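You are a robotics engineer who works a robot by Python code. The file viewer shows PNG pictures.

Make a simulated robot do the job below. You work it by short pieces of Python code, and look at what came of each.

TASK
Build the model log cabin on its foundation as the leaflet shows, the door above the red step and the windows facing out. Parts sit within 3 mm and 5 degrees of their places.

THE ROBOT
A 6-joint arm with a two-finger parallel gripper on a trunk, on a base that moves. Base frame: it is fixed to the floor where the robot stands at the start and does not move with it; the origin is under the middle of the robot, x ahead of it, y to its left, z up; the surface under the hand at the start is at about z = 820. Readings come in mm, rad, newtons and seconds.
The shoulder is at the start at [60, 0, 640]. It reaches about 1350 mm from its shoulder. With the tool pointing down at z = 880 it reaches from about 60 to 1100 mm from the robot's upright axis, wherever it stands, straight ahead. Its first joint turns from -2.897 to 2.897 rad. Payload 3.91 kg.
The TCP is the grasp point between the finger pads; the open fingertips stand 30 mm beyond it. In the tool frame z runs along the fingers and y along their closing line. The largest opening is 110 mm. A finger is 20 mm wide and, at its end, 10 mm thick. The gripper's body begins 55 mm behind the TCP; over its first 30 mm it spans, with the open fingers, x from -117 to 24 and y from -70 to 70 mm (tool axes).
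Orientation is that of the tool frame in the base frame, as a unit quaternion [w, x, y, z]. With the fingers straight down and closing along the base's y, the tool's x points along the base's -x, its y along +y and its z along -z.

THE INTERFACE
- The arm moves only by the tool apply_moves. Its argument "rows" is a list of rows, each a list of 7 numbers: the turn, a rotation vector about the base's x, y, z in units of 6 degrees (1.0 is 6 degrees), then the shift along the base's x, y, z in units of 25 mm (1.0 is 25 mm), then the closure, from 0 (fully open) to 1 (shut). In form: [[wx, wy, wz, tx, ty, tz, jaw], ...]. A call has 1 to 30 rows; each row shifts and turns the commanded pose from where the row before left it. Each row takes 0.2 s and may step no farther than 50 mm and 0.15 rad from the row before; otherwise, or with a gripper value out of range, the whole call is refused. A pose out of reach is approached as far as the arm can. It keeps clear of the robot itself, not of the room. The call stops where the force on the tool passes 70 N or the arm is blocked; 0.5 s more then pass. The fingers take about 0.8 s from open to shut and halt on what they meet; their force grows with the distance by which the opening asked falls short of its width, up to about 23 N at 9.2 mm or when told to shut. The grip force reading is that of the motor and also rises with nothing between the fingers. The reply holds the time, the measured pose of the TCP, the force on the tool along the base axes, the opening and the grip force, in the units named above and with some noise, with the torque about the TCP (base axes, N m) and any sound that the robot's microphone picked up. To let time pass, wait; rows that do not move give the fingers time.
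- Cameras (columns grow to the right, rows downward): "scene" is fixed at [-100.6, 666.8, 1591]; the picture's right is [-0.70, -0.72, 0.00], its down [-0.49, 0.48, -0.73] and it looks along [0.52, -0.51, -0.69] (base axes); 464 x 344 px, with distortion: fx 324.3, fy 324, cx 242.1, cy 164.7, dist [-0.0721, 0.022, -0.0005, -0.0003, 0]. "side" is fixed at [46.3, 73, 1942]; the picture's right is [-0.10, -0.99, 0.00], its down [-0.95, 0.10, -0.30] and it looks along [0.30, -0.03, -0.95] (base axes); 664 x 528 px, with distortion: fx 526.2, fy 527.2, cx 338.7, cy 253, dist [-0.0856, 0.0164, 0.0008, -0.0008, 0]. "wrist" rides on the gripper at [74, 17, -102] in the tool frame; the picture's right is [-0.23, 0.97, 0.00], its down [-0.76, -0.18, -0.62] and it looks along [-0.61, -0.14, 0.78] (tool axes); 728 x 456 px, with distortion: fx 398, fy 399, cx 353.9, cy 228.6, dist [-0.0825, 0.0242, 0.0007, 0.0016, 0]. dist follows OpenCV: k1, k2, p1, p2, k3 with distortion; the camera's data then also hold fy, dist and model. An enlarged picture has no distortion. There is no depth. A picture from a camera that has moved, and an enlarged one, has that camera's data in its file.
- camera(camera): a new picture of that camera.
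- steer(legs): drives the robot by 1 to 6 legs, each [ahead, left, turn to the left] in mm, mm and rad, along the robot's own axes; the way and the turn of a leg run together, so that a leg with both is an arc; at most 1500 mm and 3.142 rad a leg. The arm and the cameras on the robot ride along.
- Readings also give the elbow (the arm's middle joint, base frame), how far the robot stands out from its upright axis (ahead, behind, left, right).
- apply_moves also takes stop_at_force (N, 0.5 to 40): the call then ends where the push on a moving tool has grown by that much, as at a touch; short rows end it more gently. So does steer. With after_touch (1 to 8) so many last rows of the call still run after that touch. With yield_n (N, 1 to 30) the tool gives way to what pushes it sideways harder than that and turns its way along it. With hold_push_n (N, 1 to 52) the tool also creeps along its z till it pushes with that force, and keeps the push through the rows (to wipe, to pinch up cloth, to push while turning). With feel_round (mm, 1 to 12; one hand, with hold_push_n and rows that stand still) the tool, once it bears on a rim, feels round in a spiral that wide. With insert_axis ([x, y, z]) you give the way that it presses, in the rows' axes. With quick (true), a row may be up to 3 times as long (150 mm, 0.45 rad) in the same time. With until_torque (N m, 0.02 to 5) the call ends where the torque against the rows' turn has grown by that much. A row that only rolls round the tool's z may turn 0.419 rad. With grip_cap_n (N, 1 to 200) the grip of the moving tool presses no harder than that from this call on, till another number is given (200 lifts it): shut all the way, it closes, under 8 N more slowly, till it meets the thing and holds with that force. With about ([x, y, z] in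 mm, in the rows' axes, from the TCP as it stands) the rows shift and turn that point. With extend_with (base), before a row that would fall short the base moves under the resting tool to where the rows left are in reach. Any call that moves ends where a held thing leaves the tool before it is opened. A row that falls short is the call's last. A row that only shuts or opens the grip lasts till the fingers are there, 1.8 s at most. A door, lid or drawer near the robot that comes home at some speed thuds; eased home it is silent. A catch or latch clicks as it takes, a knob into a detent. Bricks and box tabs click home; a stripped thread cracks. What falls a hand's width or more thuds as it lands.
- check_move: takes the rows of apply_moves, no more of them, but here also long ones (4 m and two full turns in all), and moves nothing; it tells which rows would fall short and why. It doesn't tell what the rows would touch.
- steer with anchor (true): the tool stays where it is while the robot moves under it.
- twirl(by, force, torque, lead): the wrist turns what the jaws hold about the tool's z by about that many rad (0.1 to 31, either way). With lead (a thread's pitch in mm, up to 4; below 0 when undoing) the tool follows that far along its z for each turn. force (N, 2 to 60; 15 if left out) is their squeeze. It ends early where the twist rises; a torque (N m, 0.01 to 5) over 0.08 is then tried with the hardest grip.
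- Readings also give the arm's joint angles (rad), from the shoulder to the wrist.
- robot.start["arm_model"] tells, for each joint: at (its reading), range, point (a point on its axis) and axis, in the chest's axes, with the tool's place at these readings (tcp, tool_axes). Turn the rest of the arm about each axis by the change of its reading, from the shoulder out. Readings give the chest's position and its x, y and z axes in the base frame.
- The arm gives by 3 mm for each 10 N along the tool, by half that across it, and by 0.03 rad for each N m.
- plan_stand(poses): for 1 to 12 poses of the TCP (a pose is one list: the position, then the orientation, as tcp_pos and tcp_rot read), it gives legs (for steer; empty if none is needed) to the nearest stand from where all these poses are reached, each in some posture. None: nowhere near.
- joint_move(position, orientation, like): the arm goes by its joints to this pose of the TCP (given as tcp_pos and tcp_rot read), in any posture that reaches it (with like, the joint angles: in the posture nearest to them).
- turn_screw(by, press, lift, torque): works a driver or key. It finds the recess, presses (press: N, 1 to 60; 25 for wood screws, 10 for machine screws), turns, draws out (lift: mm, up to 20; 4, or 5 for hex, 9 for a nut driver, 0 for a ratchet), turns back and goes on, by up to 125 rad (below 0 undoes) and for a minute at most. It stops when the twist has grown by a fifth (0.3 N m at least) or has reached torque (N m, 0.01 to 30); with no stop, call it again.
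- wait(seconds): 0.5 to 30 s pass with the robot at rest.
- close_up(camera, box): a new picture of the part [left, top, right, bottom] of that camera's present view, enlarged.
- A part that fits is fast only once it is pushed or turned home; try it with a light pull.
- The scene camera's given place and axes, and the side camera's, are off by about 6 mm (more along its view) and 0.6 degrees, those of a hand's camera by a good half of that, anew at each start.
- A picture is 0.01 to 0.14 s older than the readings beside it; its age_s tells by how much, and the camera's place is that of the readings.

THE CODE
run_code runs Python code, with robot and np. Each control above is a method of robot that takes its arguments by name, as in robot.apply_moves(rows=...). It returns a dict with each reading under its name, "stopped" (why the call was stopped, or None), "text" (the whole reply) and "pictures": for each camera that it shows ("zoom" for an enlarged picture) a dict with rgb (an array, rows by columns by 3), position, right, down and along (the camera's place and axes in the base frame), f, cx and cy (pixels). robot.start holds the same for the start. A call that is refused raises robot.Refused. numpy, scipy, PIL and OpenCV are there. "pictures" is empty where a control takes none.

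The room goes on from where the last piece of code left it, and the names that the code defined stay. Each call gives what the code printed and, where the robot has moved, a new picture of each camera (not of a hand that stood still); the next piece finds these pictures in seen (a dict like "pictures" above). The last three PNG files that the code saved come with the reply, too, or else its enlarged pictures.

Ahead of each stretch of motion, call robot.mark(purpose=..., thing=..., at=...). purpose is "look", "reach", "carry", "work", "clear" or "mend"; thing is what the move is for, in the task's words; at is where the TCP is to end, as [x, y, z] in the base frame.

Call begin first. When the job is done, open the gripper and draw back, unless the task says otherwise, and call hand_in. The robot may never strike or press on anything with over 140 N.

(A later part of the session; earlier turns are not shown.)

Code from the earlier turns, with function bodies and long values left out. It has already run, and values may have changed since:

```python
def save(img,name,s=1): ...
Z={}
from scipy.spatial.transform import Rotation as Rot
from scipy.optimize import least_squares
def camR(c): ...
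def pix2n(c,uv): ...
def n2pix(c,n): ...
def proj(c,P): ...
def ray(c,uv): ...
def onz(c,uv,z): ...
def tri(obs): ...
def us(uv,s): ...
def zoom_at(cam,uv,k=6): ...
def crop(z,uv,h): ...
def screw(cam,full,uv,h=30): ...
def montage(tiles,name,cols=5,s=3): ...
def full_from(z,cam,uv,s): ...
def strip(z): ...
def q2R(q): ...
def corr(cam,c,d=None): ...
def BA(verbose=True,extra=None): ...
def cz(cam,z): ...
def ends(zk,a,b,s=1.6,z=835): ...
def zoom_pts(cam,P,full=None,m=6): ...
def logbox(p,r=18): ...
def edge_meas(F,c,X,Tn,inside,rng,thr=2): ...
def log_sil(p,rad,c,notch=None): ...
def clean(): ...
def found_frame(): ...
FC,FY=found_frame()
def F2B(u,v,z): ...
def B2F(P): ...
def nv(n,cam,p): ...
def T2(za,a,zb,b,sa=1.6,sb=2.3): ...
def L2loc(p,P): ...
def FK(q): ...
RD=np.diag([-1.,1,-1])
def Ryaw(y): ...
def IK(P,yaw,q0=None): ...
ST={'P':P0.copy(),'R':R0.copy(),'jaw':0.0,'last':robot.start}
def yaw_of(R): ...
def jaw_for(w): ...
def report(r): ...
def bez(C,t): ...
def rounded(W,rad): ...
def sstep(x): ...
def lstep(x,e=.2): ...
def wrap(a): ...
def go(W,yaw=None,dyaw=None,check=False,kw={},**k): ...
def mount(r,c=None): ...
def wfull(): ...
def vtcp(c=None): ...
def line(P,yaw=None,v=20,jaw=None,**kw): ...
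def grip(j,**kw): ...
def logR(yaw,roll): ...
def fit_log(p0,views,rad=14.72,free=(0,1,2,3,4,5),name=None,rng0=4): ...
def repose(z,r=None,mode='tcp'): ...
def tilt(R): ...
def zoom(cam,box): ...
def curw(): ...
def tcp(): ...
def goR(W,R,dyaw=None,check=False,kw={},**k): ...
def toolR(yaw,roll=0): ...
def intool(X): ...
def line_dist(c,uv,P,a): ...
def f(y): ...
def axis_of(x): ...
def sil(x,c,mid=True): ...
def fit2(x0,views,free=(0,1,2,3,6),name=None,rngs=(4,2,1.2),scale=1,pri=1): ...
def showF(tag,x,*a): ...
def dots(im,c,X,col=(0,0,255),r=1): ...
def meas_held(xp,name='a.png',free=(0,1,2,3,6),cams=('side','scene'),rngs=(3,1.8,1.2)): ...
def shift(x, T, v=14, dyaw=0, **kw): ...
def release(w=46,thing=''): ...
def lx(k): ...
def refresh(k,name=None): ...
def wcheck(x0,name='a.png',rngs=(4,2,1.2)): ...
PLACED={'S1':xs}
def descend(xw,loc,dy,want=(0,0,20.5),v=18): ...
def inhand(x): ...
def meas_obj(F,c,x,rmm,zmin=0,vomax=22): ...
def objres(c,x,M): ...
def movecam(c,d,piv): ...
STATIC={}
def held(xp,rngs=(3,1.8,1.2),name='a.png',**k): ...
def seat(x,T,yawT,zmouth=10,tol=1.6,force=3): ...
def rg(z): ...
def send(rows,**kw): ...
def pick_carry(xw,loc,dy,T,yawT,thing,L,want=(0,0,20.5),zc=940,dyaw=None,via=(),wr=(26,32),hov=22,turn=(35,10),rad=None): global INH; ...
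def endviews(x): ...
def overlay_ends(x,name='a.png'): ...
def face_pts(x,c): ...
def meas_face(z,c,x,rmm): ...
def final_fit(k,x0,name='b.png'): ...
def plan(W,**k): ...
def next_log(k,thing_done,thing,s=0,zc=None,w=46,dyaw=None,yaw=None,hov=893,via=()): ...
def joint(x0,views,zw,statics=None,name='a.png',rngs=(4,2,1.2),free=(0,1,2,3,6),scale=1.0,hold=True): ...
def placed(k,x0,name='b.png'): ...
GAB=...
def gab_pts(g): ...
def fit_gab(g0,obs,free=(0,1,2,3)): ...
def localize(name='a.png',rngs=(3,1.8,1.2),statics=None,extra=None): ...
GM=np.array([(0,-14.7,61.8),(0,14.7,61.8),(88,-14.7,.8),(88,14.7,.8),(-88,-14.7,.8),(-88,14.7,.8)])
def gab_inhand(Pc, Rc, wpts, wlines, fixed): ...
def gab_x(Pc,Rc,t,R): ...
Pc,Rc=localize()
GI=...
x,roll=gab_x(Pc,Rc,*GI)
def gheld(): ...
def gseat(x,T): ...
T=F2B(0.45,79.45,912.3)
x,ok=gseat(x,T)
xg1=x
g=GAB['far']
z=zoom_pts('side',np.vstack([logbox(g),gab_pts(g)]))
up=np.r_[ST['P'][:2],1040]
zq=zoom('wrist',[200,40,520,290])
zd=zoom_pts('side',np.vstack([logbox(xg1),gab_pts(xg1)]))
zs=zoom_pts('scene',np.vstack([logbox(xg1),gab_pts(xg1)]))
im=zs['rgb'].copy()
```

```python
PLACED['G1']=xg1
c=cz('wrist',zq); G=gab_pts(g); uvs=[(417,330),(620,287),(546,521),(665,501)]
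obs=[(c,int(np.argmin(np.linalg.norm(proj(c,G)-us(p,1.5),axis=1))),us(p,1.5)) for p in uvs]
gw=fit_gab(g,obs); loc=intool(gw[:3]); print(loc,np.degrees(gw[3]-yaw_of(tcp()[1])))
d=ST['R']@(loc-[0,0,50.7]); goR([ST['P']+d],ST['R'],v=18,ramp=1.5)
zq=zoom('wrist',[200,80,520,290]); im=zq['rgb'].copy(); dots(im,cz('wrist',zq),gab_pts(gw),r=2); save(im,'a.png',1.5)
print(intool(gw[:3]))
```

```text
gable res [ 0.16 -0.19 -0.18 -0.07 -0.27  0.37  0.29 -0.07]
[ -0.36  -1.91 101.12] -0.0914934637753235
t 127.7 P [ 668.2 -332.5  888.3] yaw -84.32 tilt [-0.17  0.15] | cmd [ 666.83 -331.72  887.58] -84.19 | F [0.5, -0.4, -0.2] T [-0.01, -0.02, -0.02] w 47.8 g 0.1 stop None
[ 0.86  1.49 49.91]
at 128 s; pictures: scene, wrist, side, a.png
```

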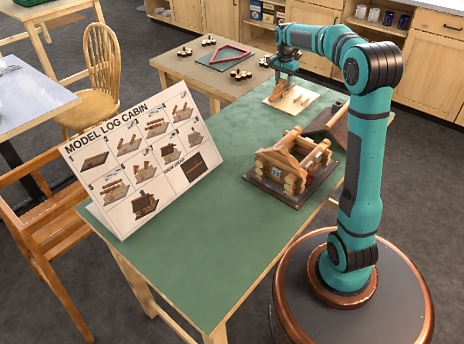

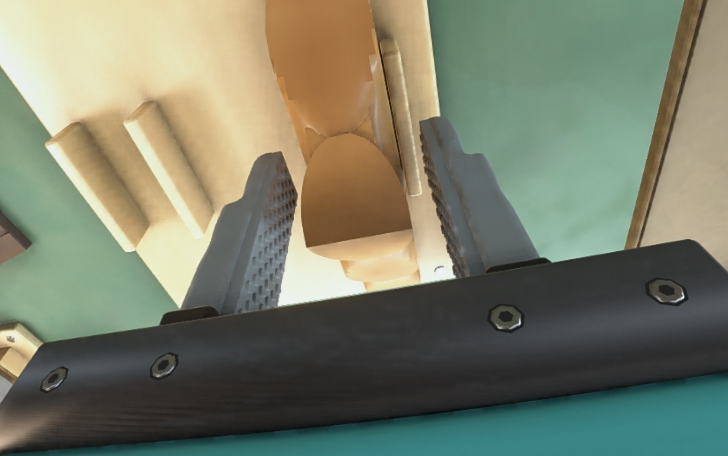

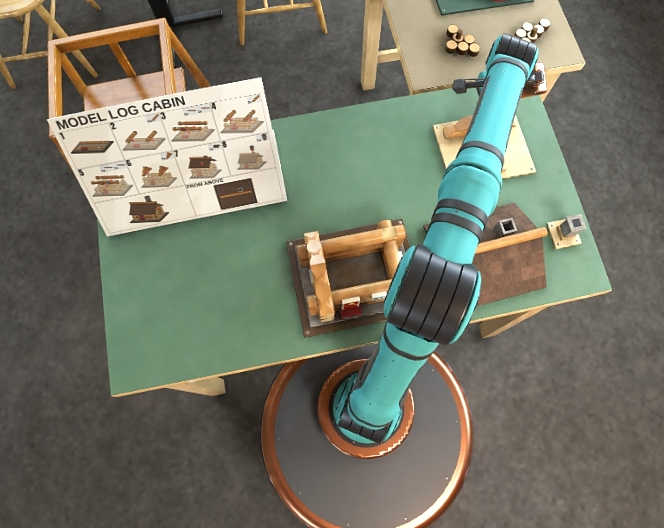

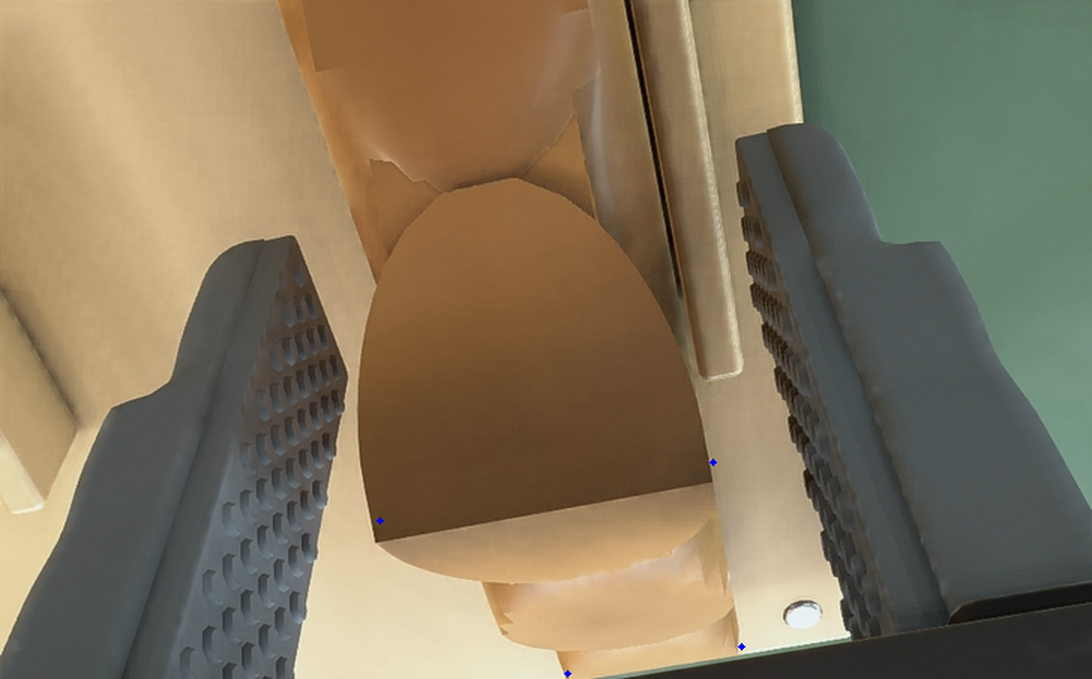

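```python
r=grip(1.0)
if 25<r['width']<32:
    INH=np.array([1.0,0,48.3]); T=F2B(0.45,-80.2,912.3); Rp=toolR(FY); H=T+[0,0,22]-Rp@INH
    robot.mark(purpose='carry',thing='second gable',at=(T-Rp@INH).tolist())
    goR([np.r_[ST['P'][:2],1015],np.r_[H[:2],1015],H],Rp,rad=[(70,90),(80,22)],turn=(70,25))
    zq=zoom('wrist',[260,150,470,290]); save(zq['rgb'],'a.png',1.5)
    P_,R_=tcp(); g=np.r_[P_+R_@INH,yaw_of(R_),176,14.72,0]; showF('pred',g)
    zs=zoom_pts('scene',np.vstack([logbox(g),gab_pts(g)])); im=zs['rgb'].copy(); dots(im,cz('scene',zs),gab_pts(g)); save(im,'b.png',2.3)
    zd=zoom_pts('side',np.vstack([logbox(g),gab_pts(g)])); im=zd['rgb'].copy(); dots(im,cz('side',zd),gab_pts(g)); save(im,'c.png',1.6)
```

```text
t 128.4 P [ 668.3 -332.2  888.8] yaw -84.25 tilt [-0.01  0.16] | cmd [ 666.83 -331.72  887.58] -84.19 | F [1.2, -0.3, 1.5] T [-0.03, -0.04, 0.04] w 26.6 g 23.4 stop None
t 133.1 P [348.7 -72.4 983.8] yaw 5.73 tilt [-0.46 -0.02] | cmd [347.97 -72.78 982.6 ] 5.81 | F [-0.5, -0.4, 0.1] T [0.0, 0.0, -0.04] w 26.6 g 23.2 stop None
pred F [  1.19 -80.28 935.5 ] yaw -0.08 pitch 0.00
at 133 s; pictures: scene, wrist, side, a.png, b.png, c.png
```

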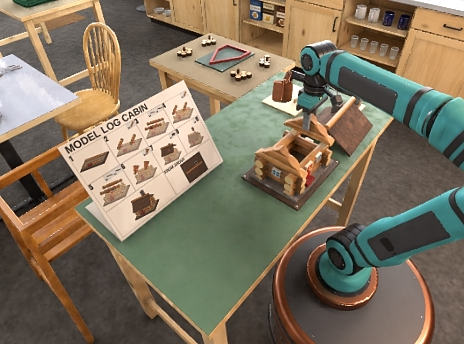

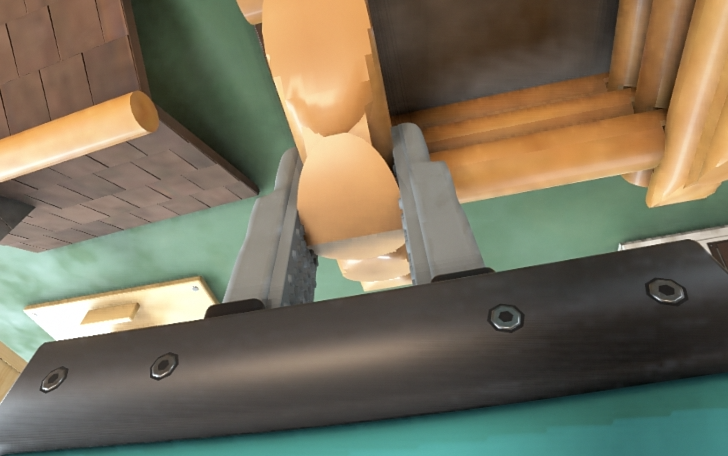

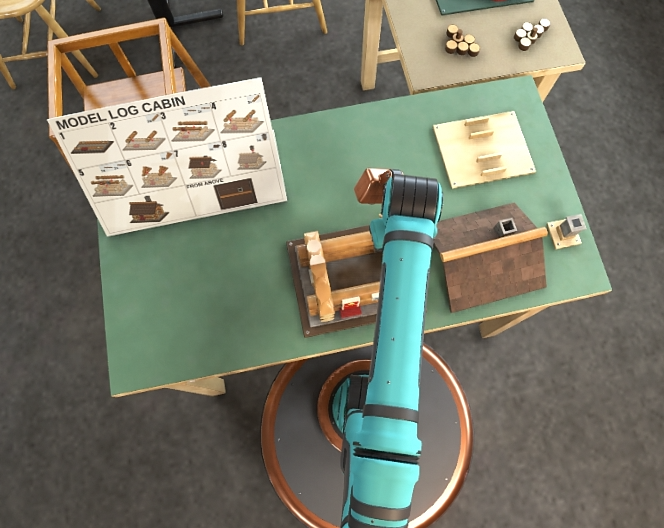

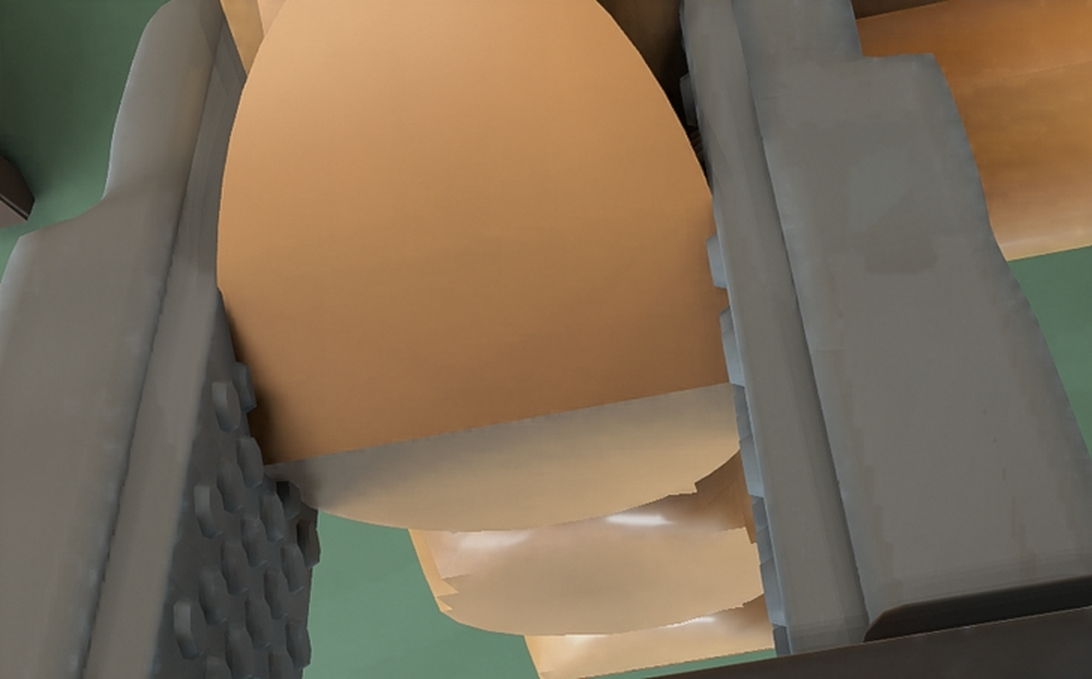

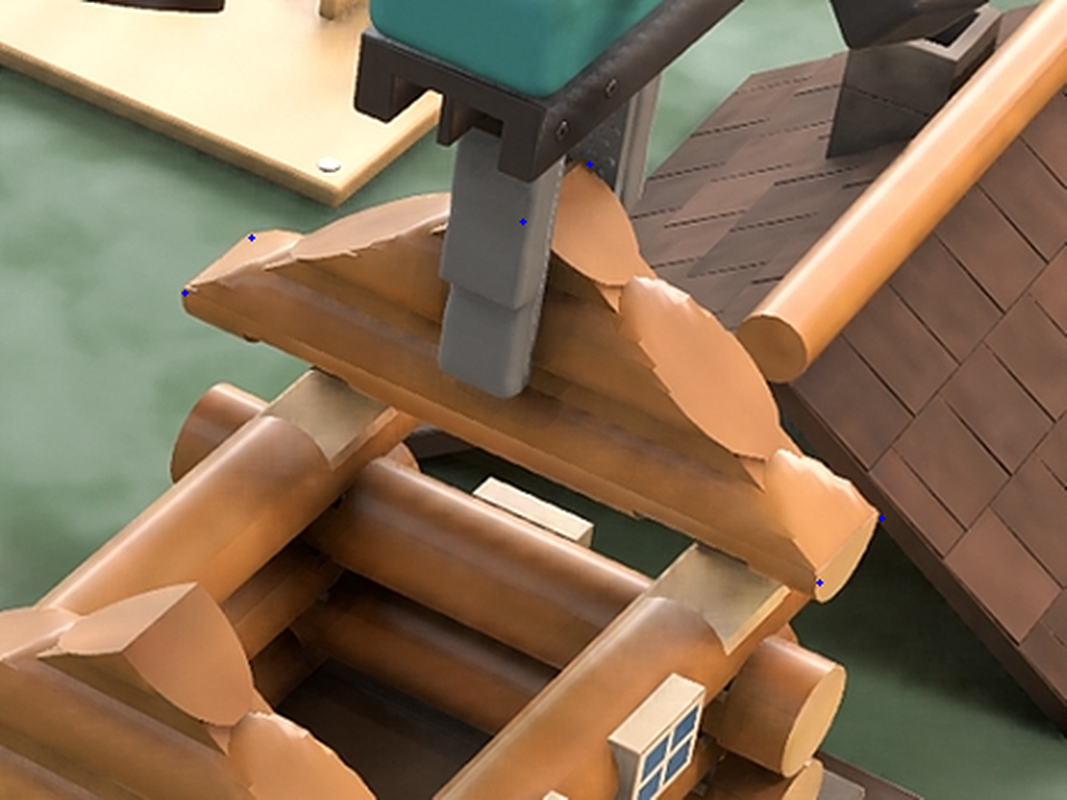

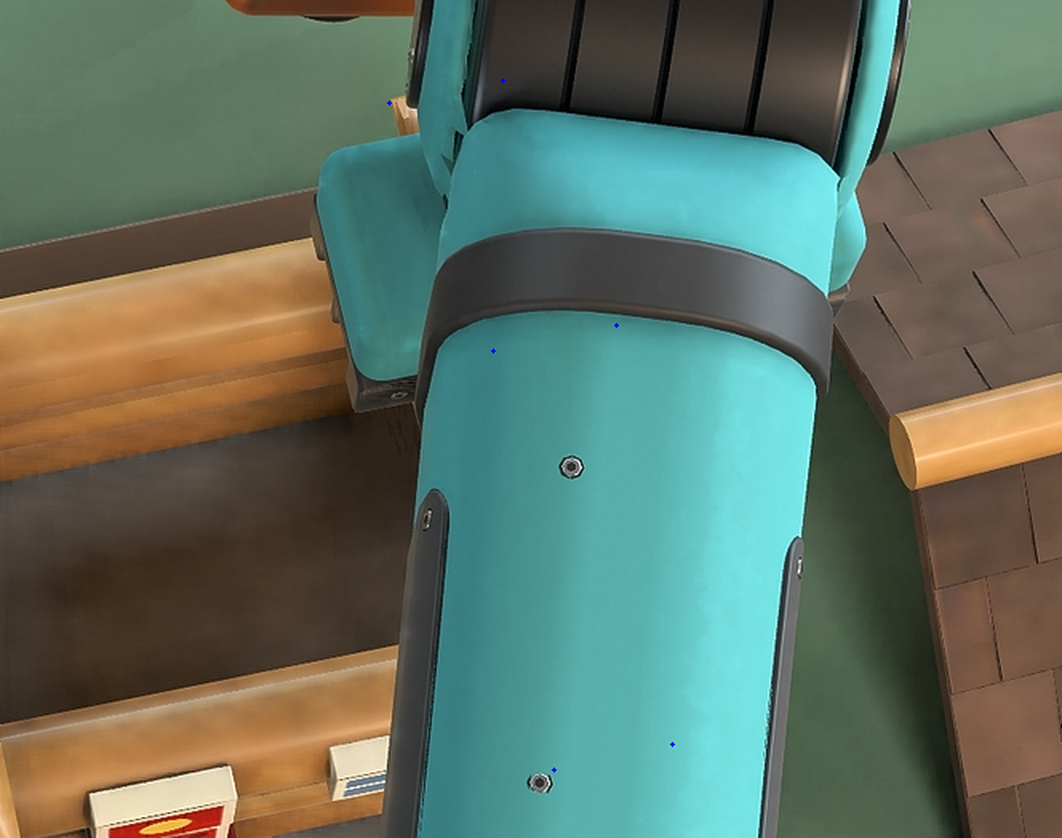

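```python
Pc,Rc=localize()
fx=[('scene',zs,3,us((184,289),2.3)),('scene',zs,5,us((816,577),2.3)),('scene',zs,4,us((878,513),2.3)),('scene',zs,0,us((587,160),2.3)),('side',zd,3,us((392,99),1.6))]
GI=gab_inhand(Pc,Rc,[(zq,2,us((541,679),1.5))],[(zq,0,1,us((265,466),1.5)),(zq,0,1,us((728,383),1.5)),(zq,2,3,us((772,646),1.5))],fx)
x,roll=gab_x(Pc,Rc,*GI); showF('gable',x,'roll',roll)
g2=fit_gab(g,[(cz(cam,z),i,uv) for cam,z,i,uv in fx]); showF('fixed only',g2)
```

```text
camd [ 0.77 -0.52  0.98] [ 0.21 -0.07 -0.05] sd [0.18 0.15 0.22] res 0.11 {'sill_f': 0, 'sill_b': 0, 'S1': 13, 'S2': 27, 'L1': 1, 'D1': 0, 'W1': 31, 'W2': 13, 'L2': 19, 'D2': 10}
inhand [ 0.62  0.04 48.61] [-0.29  0.51  0.09] [ 0.01  0.97 -0.56 -0.27 -0.81 -0.9   0.23  0.17 -0.65  0.13 -0.26 -0.51 -0.55 -0.4  -0.51  0.1  -0.63  0.89  0.53 -0.95  0.21]
gable F [  2.36 -80.67 936.17] yaw -0.22 pitch -0.45 roll 0.03313399863830929
gable res [-0.44 -0.1   0.31  0.11  0.2   0.35  0.2  -0.03 -0.02 -0.43]
fixed only F [  2.36 -81.15 935.69] yaw -0.06 pitch 0.00
at 133 s; pictures: a.png
```

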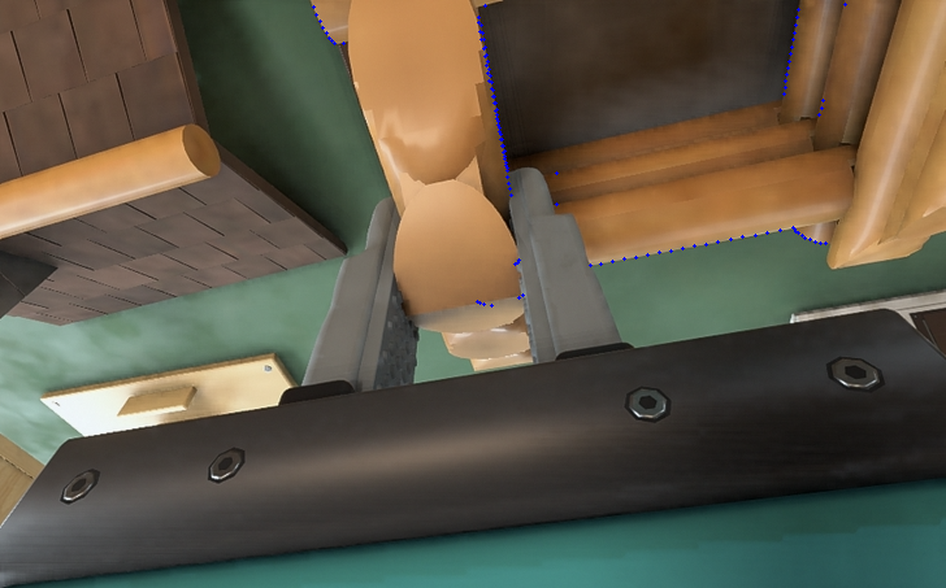

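```python
SS={k:v for k,v in STATIC.items() if k not in('W1','S2')}
def gheld():
    Pc,Rc=localize(statics=SS); x,roll=gab_x(Pc,Rc,*GI); showF('gable',x,'roll %.2f'%roll); return x
Pc,Rc=localize(statics=SS)
GI=gab_inhand(Pc,Rc,[(zq,2,us((541,679),1.5))],[(zq,0,1,us((265,466),1.5)),(zq,0,1,us((728,383),1.5)),(zq,2,3,us((772,646),1.5))],fx)
x=gheld()
T=F2B(0.45,-80.0,912.3)
shift(x,T+[0,0,10],dyaw=wrap(FY-x[3])*.7); x=gheld()
zs=zoom_pts('scene',np.vstack([logbox(x),gab_pts(x)])); im=zs['rgb'].copy(); dots(im,cz('scene',zs),gab_pts(x)); save(im,'b.png',2.3)
zd=zoom_pts('side',np.vstack([logbox(x),gab_pts(x)])); im=zd['rgb'].copy(); dots(im,cz('side',zd),gab_pts(x)); save(im,'c.png',1.6)
```

```text
camd [ 0.97 -0.22  1.13] [ 0.12  0.06 -0.08] sd [0.22 0.19 0.26] res 0.10 {'sill_f': 0, 'sill_b': 0, 'S1': 13, 'L1': 1, 'D1': 0, 'W2': 16, 'L2': 20, 'D2': 10}
inhand [ 0.77  0.07 48.47] [-0.31  0.51  0.11] [-0.08  0.98 -0.74 -0.39 -0.76 -1.02  0.27  0.09 -0.94  0.1  -0.57 -0.8  -0.77 -0.65 -0.47  0.19 -0.67  0.88  0.62 -1.02  0.26]
camd [ 1.12 -0.27  0.83] [ 0.16  0.04 -0.05] sd [0.24 0.19 0.27] res 0.09 {'sill_f': 0, 'sill_b': 0, 'S1': 13, 'L1': 1, 'D1': 0, 'W2': 11, 'L2': 19, 'D2': 9}
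gable F [  2.49 -80.45 936.16] yaw -0.24 pitch -0.55 roll 0.02
t 134.0 P [346.4 -74.  970.4] yaw 5.73 tilt [-0.46 -0.02] | cmd [345.89 -72.54 968.74] 5.97 | F [-0.4, 0.0, -0.8] T [0.01, -0.03, 0.0] w 26.6 g 23.5 stop None
camd [-0.24  1.56  0.8 ] [ 0.05  0.16 -0.12] sd [0.14 0.17 0.22] res 0.11 {'sill_f': 0, 'sill_b': 0, 'S1': 15, 'L1': 0, 'D1': 0, 'W2': 24, 'L2': 18, 'D2': 17}
gable F [ -1.23 -79.93 922.74] yaw -0.30 pitch -0.68 roll -0.08
at 134 s; pictures: scene, wrist, side, a.png, b.png, c.png
```

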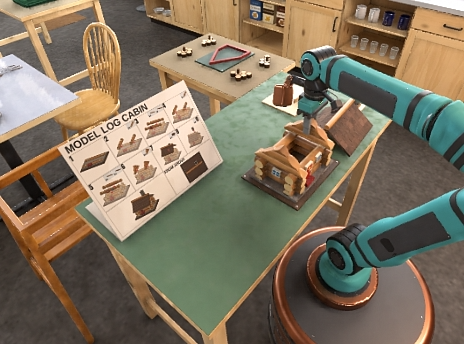

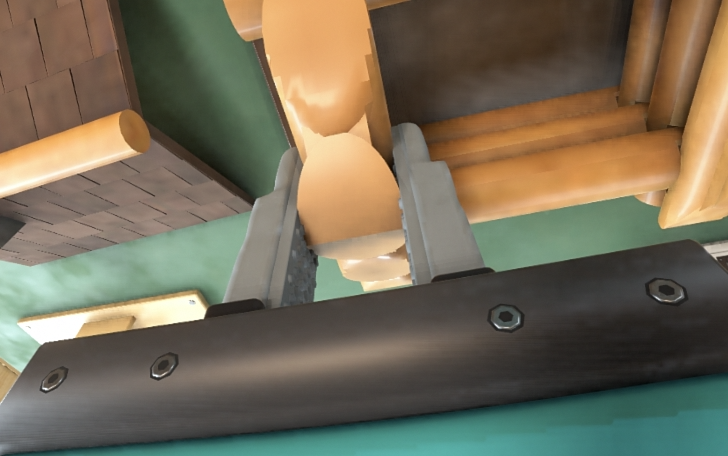

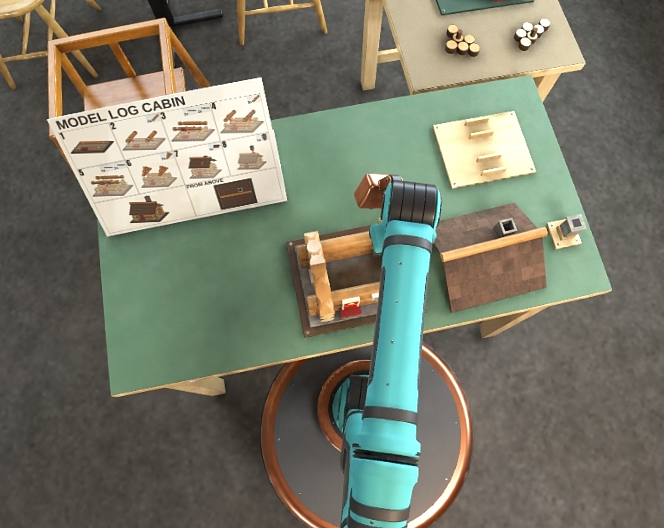

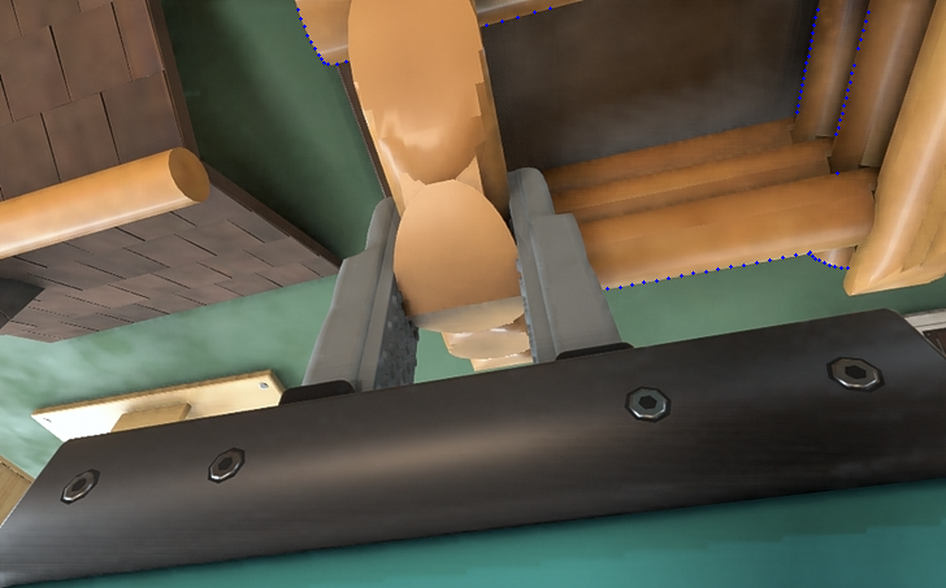

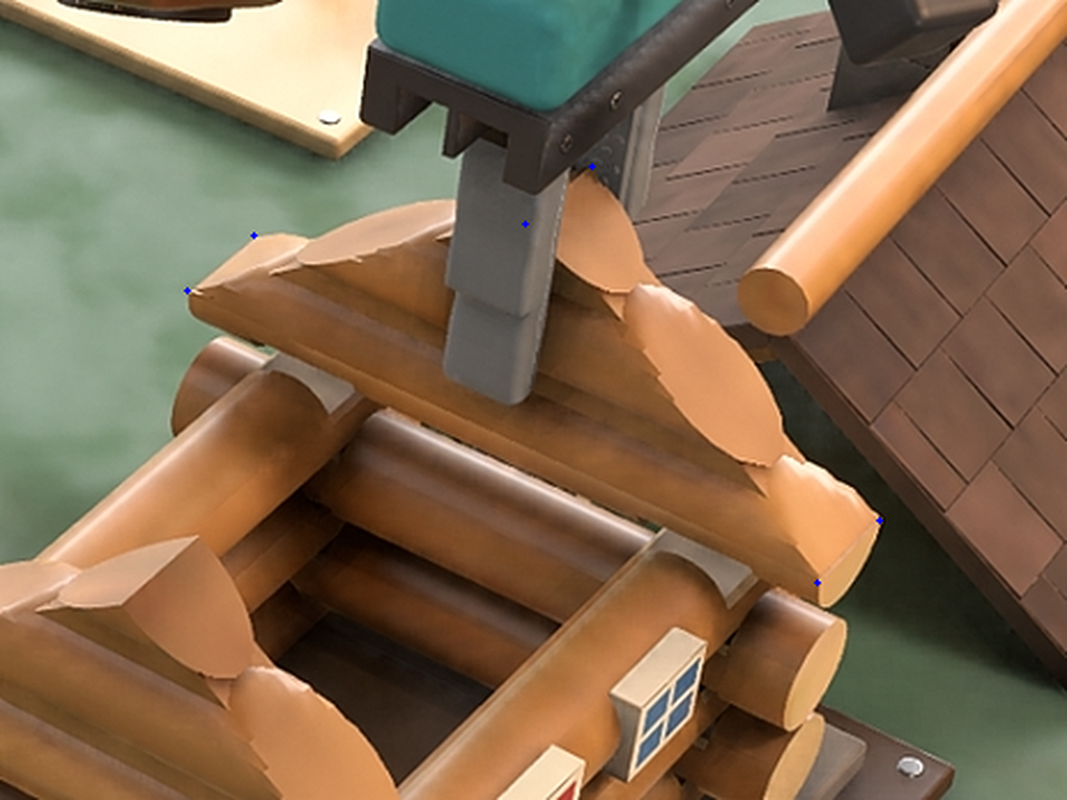

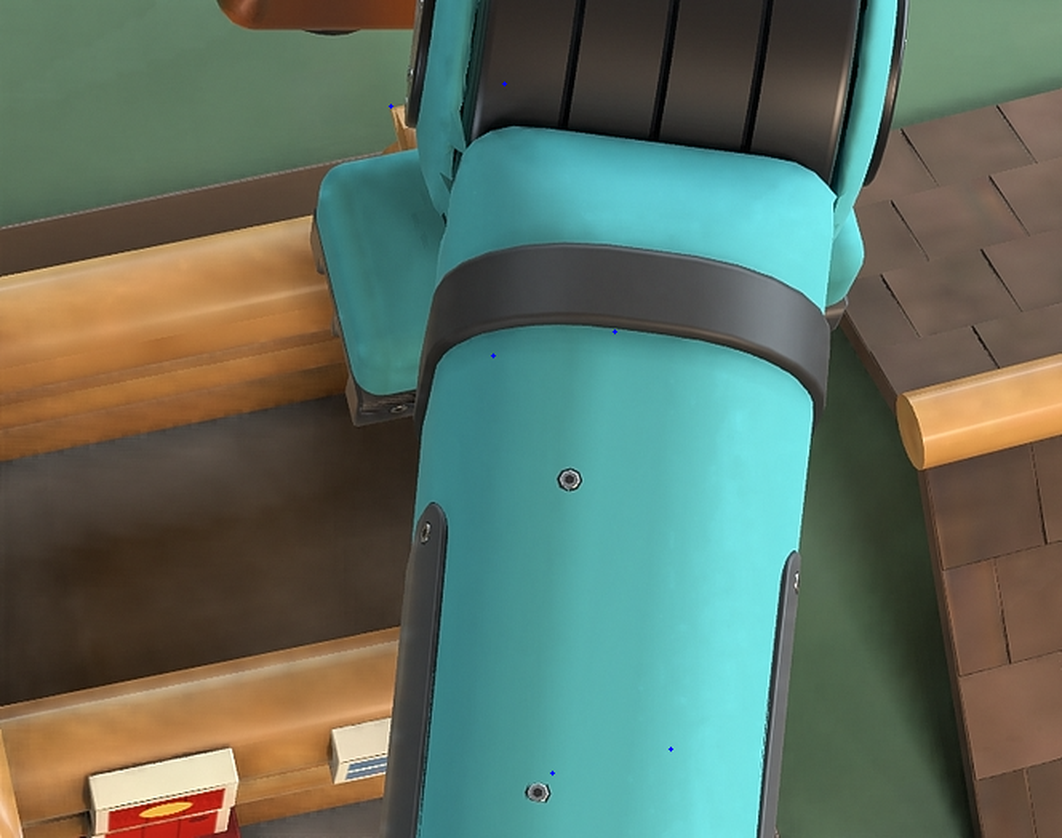

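```python
shift(x,F2B(0.15,-79.8,909.8),v=4,stop_at_force=3); x=gheld()
zs=zoom_pts('scene',np.vstack([logbox(x),gab_pts(x)])); im=zs['rgb'].copy(); dots(im,cz('scene',zs),gab_pts(x)); save(im,'b.png',2.3)
```

```text
t 135.6 P [349.1 -72.  959.4] yaw 5.73 tilt [-0.46 -0.02] | cmd [349.1 -72.  959.4] 5.73 | F [-0.3, -0.6, -0.4] T [-0.02, 0.02, -0.02] w 26.6 g 22.9 stop stopped in row 5: the force on the tool changed by as much as was asked; the commanded pose now lies on the row's line, as far along as the tool got
camd [-0.88 -0.62  1.06] [ 0.06  0.18 -0.1 ] sd [0.11 0.14 0.18] res 0.11 {'sill_f': 0, 'sill_b': 0, 'S1': 15, 'L1': 0, 'D1': 0, 'W2': 24, 'L2': 26, 'D2': 17}
gable F [  0.78 -80.3  911.99] yaw -0.28 pitch -0.70 roll -0.07
at 136 s; pictures: scene, wrist, side, a.png, b.png
```

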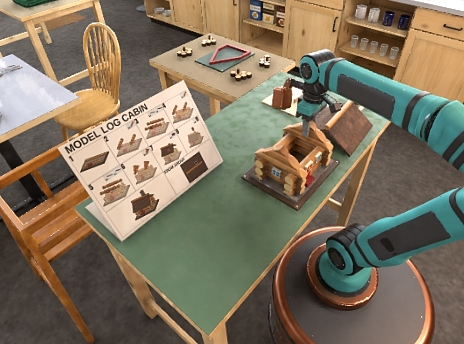

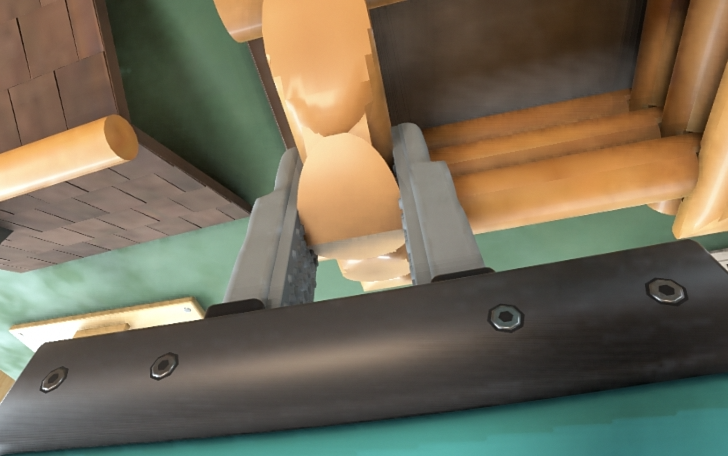

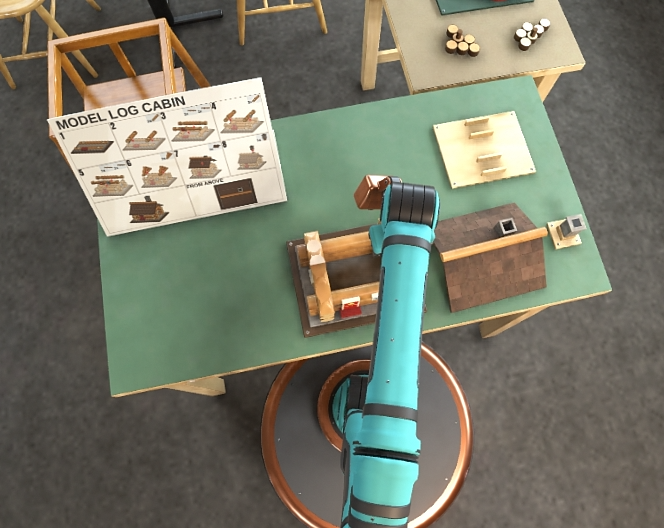

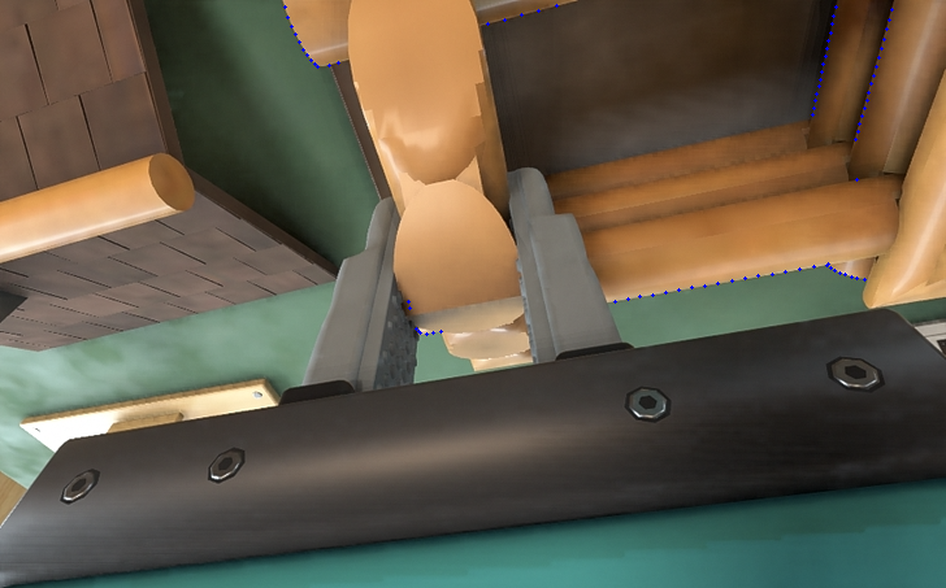

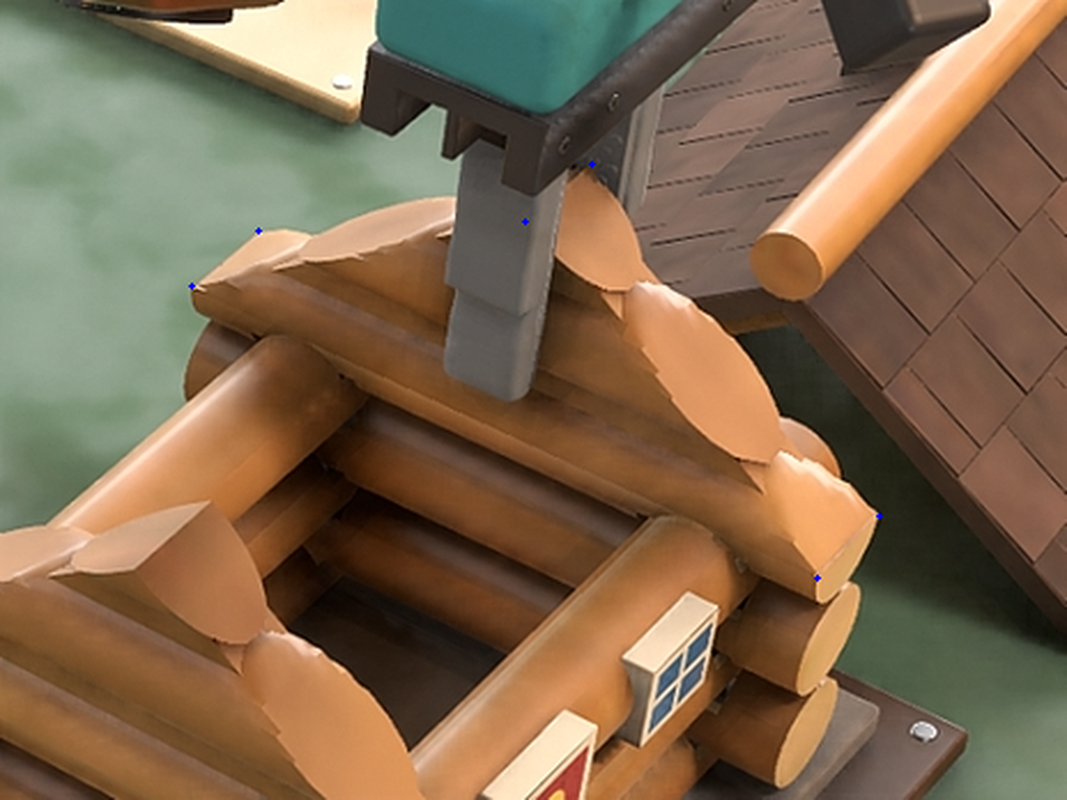

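```python
xg2=x
RP={}
for nm,(a,b) in {'eave bl':((45,255),(105,531)),'eave fl':((204,741),(652,758)),'eave fr':((747,600),(896,433)),'eave br':((565,124),(388,246)),'sock bl':((474,225),(467,208)),'sock br':((549,208),(505,171)),'sock fl':((501,302),(546,234)),'sock fr':((578,283),(582,196)),
  'hole bl':((490,235),(486,207)),'hole br':((544,222),(513,180)),'hole fl':((510,289),(539,225)),'hole fr':((562,275),(564,198)),'ridge l':((152,434),(403,458))}.items():
    P,e=T2('roof2',a,'s_roof2',b); RP[nm]=P; print(nm,P,e,B2F(P)[0])
x0=np.r_[F2B(-19.5,-294,907),FY+np.pi/2,236,9.5,0]
vv=[('side',Z['roof2']),('scene',Z['s_roof2'])]
def fit_pole(x0,vv,free=(0,1,2,3,4,5),name='a.png',rngs=(3,1.8,1.2)):
    x=x0.copy(); free=list(free)
    for rmm in rngs:
        Mm=[(cz(cam,z),meas_obj(rg(z),cz(cam,z),x,rmm,0,vomax=40)) for cam,z in vv]; Mm=[m for m in Mm if m[1] is not None]
        def res(y):
            xx=x.copy(); xx[free]=y; r=np.concatenate([objres(c,xx,m) for c,m in Mm]); r=np.sign(r)*.25*np.sqrt(np.log1p((r/.25)**2))
            return np.r_[r,(xx-x0)*[.03,.03,.03,6,.03,.03,12]]
        s=least_squares(res,x[free],x_scale=np.array([1,1,1,.01,1,1,.01])[free]); x[free]=s.x
    ims=[]
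    for (cam,z),(c,m) in zip(vv,Mm): im=z['rgb'].copy(); dots(im,c,sil(x,c)[0][m[2]]) if m[2].any() else None; ims.append(im)
    h=max(i.shape[0] for i in ims); save(np.hstack([np.pad(i,((0,h-i.shape[0]),(0,0),(0,0))) for i in ims]),name)
    showF('pole',x,x[4:6],'res %.2f'%np.median(np.abs(s.fun)),[int(m[2].sum()) for c,m in Mm]); return x
POLE=fit_pole(x0,vv)
z=zoom('scene',[295,110,345,147]); save(z['rgb'],'b.png',2.3); Z['bat_now']=z
save(Z['s_found']['rgb'][:80,230:464],'c.png',4)
```

```text
eave bl [ 439.93 -159.23  824.5 ] [0.14, 0.14] [  84.19 -175.51  824.5 ]
eave fl [ 234.86 -189.49  826.34] [0.16, 0.16] [-122.88 -184.87  826.34]
eave fr [ 268.21 -410.33  825.9 ] [0.2, 0.2] [-112.05 -407.95  825.9 ]
eave br [ 473.54 -381.06  825.68] [0.3, 0.3] [  95.19 -399.6   825.68]
sock bl [ 403.7  -303.98  910.86] [0.62, 0.62] [  33.51 -315.85  910.86]
sock br [ 407.26 -333.2   911.51] [0.62, 0.62] [  34.1  -345.28  911.51]
sock fl [ 372.51 -307.16  912.58] [0.07, 0.07] [   2.15 -315.86  912.58]
sock fr [ 377.   -337.29  912.44] [0.13, 0.13] [   3.58 -346.29  912.44]
hole bl [ 399.11 -309.11  911.  ] [0.58, 0.58] [  28.42 -320.49  911.  ]
hole br [ 401.89 -330.19  911.49] [0.64, 0.64] [  29.06 -341.74  911.49]
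hole fl [ 377.85 -311.82  911.54] [0.38, 0.38] [   7.   -321.04  911.54]
hole fr [ 380.95 -332.09  912.14] [0.23, 0.23] [   8.03 -341.52  912.14]
ridge l [ 337.15 -171.    905.78] [0.0, 0.0] [ -19.25 -176.82  905.78]
pole F [ -16.39 -291.12  905.64] yaw 91.10 pitch 0.00 [229.44   9.82] res 0.27 [54, 68]
at 136 s; pictures: a.png, b.png, c.png
```

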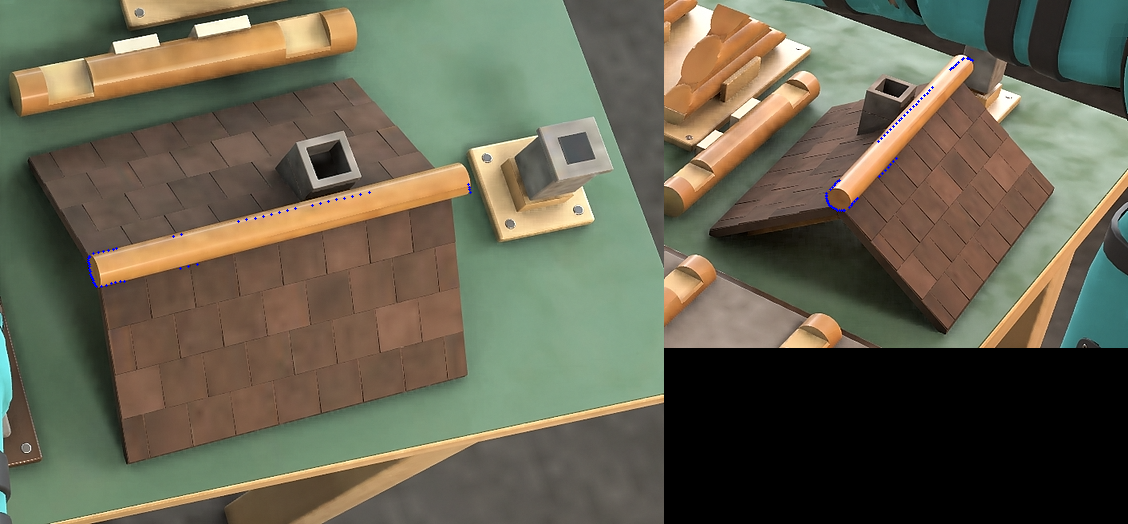

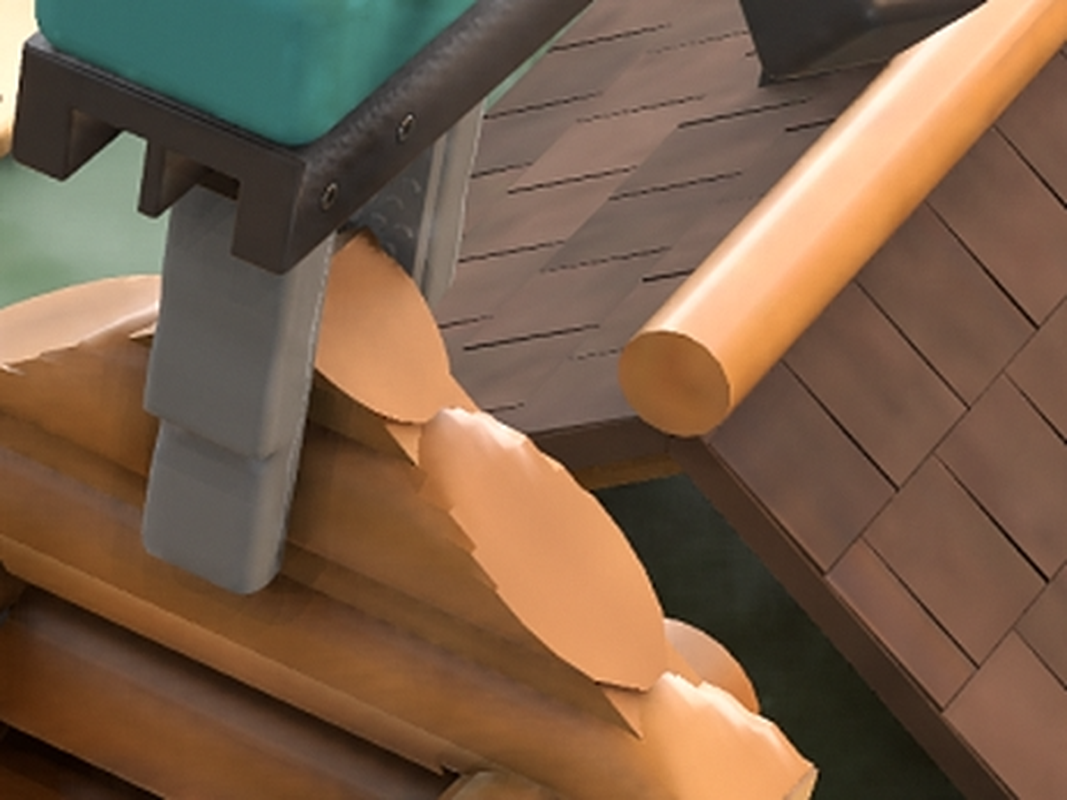

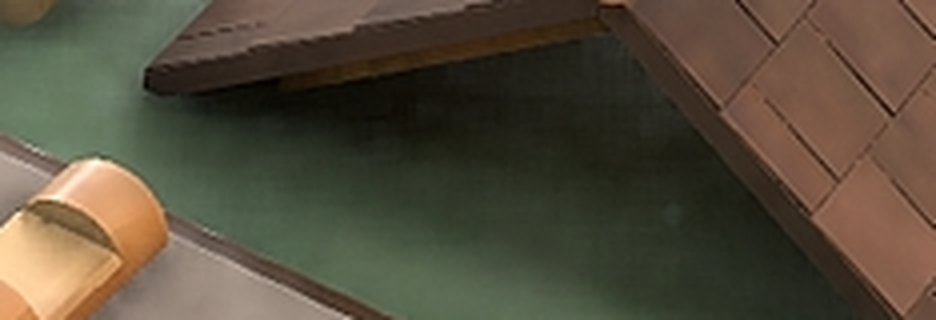

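```python
x0=np.r_[F2B(-13.7,-291.8,905.7),FY+np.radians(92.8),230,10,0]
POLE=fit_pole(x0,vv,rngs=(2,1.5,1.2))
a=axis_of(POLE); G=POLE[:3]-2*a; yawG=POLE[3]-np.pi
release(46,'second gable')
robot.mark(purpose='reach',thing='roof, by its ridge pole',at=[G[0],G[1],927])
up=np.r_[ST['P'][:2],1035]
goR([up,np.r_[G[:2],1020],np.r_[G[:2],956]],toolR(yawG),jaw=jaw_for(38),jw=(70,0),rad=[(24,60),(70,45)],turn=(60,20))
zw=wfull(); xp=fit_pole(POLE,[('wrist',zw)],free=(0,1,2,3),name='a.png'); print(intool(xp[:3]),np.degrees(wrap(2*(xp[3]-yaw_of(tcp()[1])))/2))
zd=zoom_pts('side',np.vstack([logbox(xg2),gab_pts(xg2)])); im=zd['rgb'].copy(); dots(im,cz('side',zd),gab_pts(xg2)); save(im,'b.png',1.6)
zs=zoom_pts('scene',np.vstack([logbox(xg2),gab_pts(xg2)])); im=zs['rgb'].copy(); dots(im,cz('scene',zs),gab_pts(xg2)); save(im,'c.png',2.3)
```

```text
pole F [ -13.4  -291.96  906.08] yaw 92.73 pitch 0.00 [231.62   9.96] res 0.08 [110, 103]
t 136.2 P [347.8 -71.7 960.6] yaw 6.19 tilt [ 0.02 -0.34] | cmd [349.1 -72.  959.4] 5.97 | F [0.3, -0.5, 0.4] T [0.02, -0.01, 0.04] w 45.9 g 0.1 stop None
t 139.8 P [ 355.6 -286.6  956.2] yaw -81.49 tilt [-0.11  0.4 ] | cmd [ 354.91 -286.93  956.  ] -81.47 | F [0.7, 0.6, -0.4] T [0.08, -0.03, 0.01] w 37.7 g 0.0 stop None
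pole F [ -13.03 -291.95  904.09] yaw 92.53 pitch 0.00 [231.62   9.96] res 0.02 [45]
[ 1.82  0.01 52.11] -0.17739187195611728
at 140 s; pictures: scene, wrist, side, a.png, b.png, c.png
```

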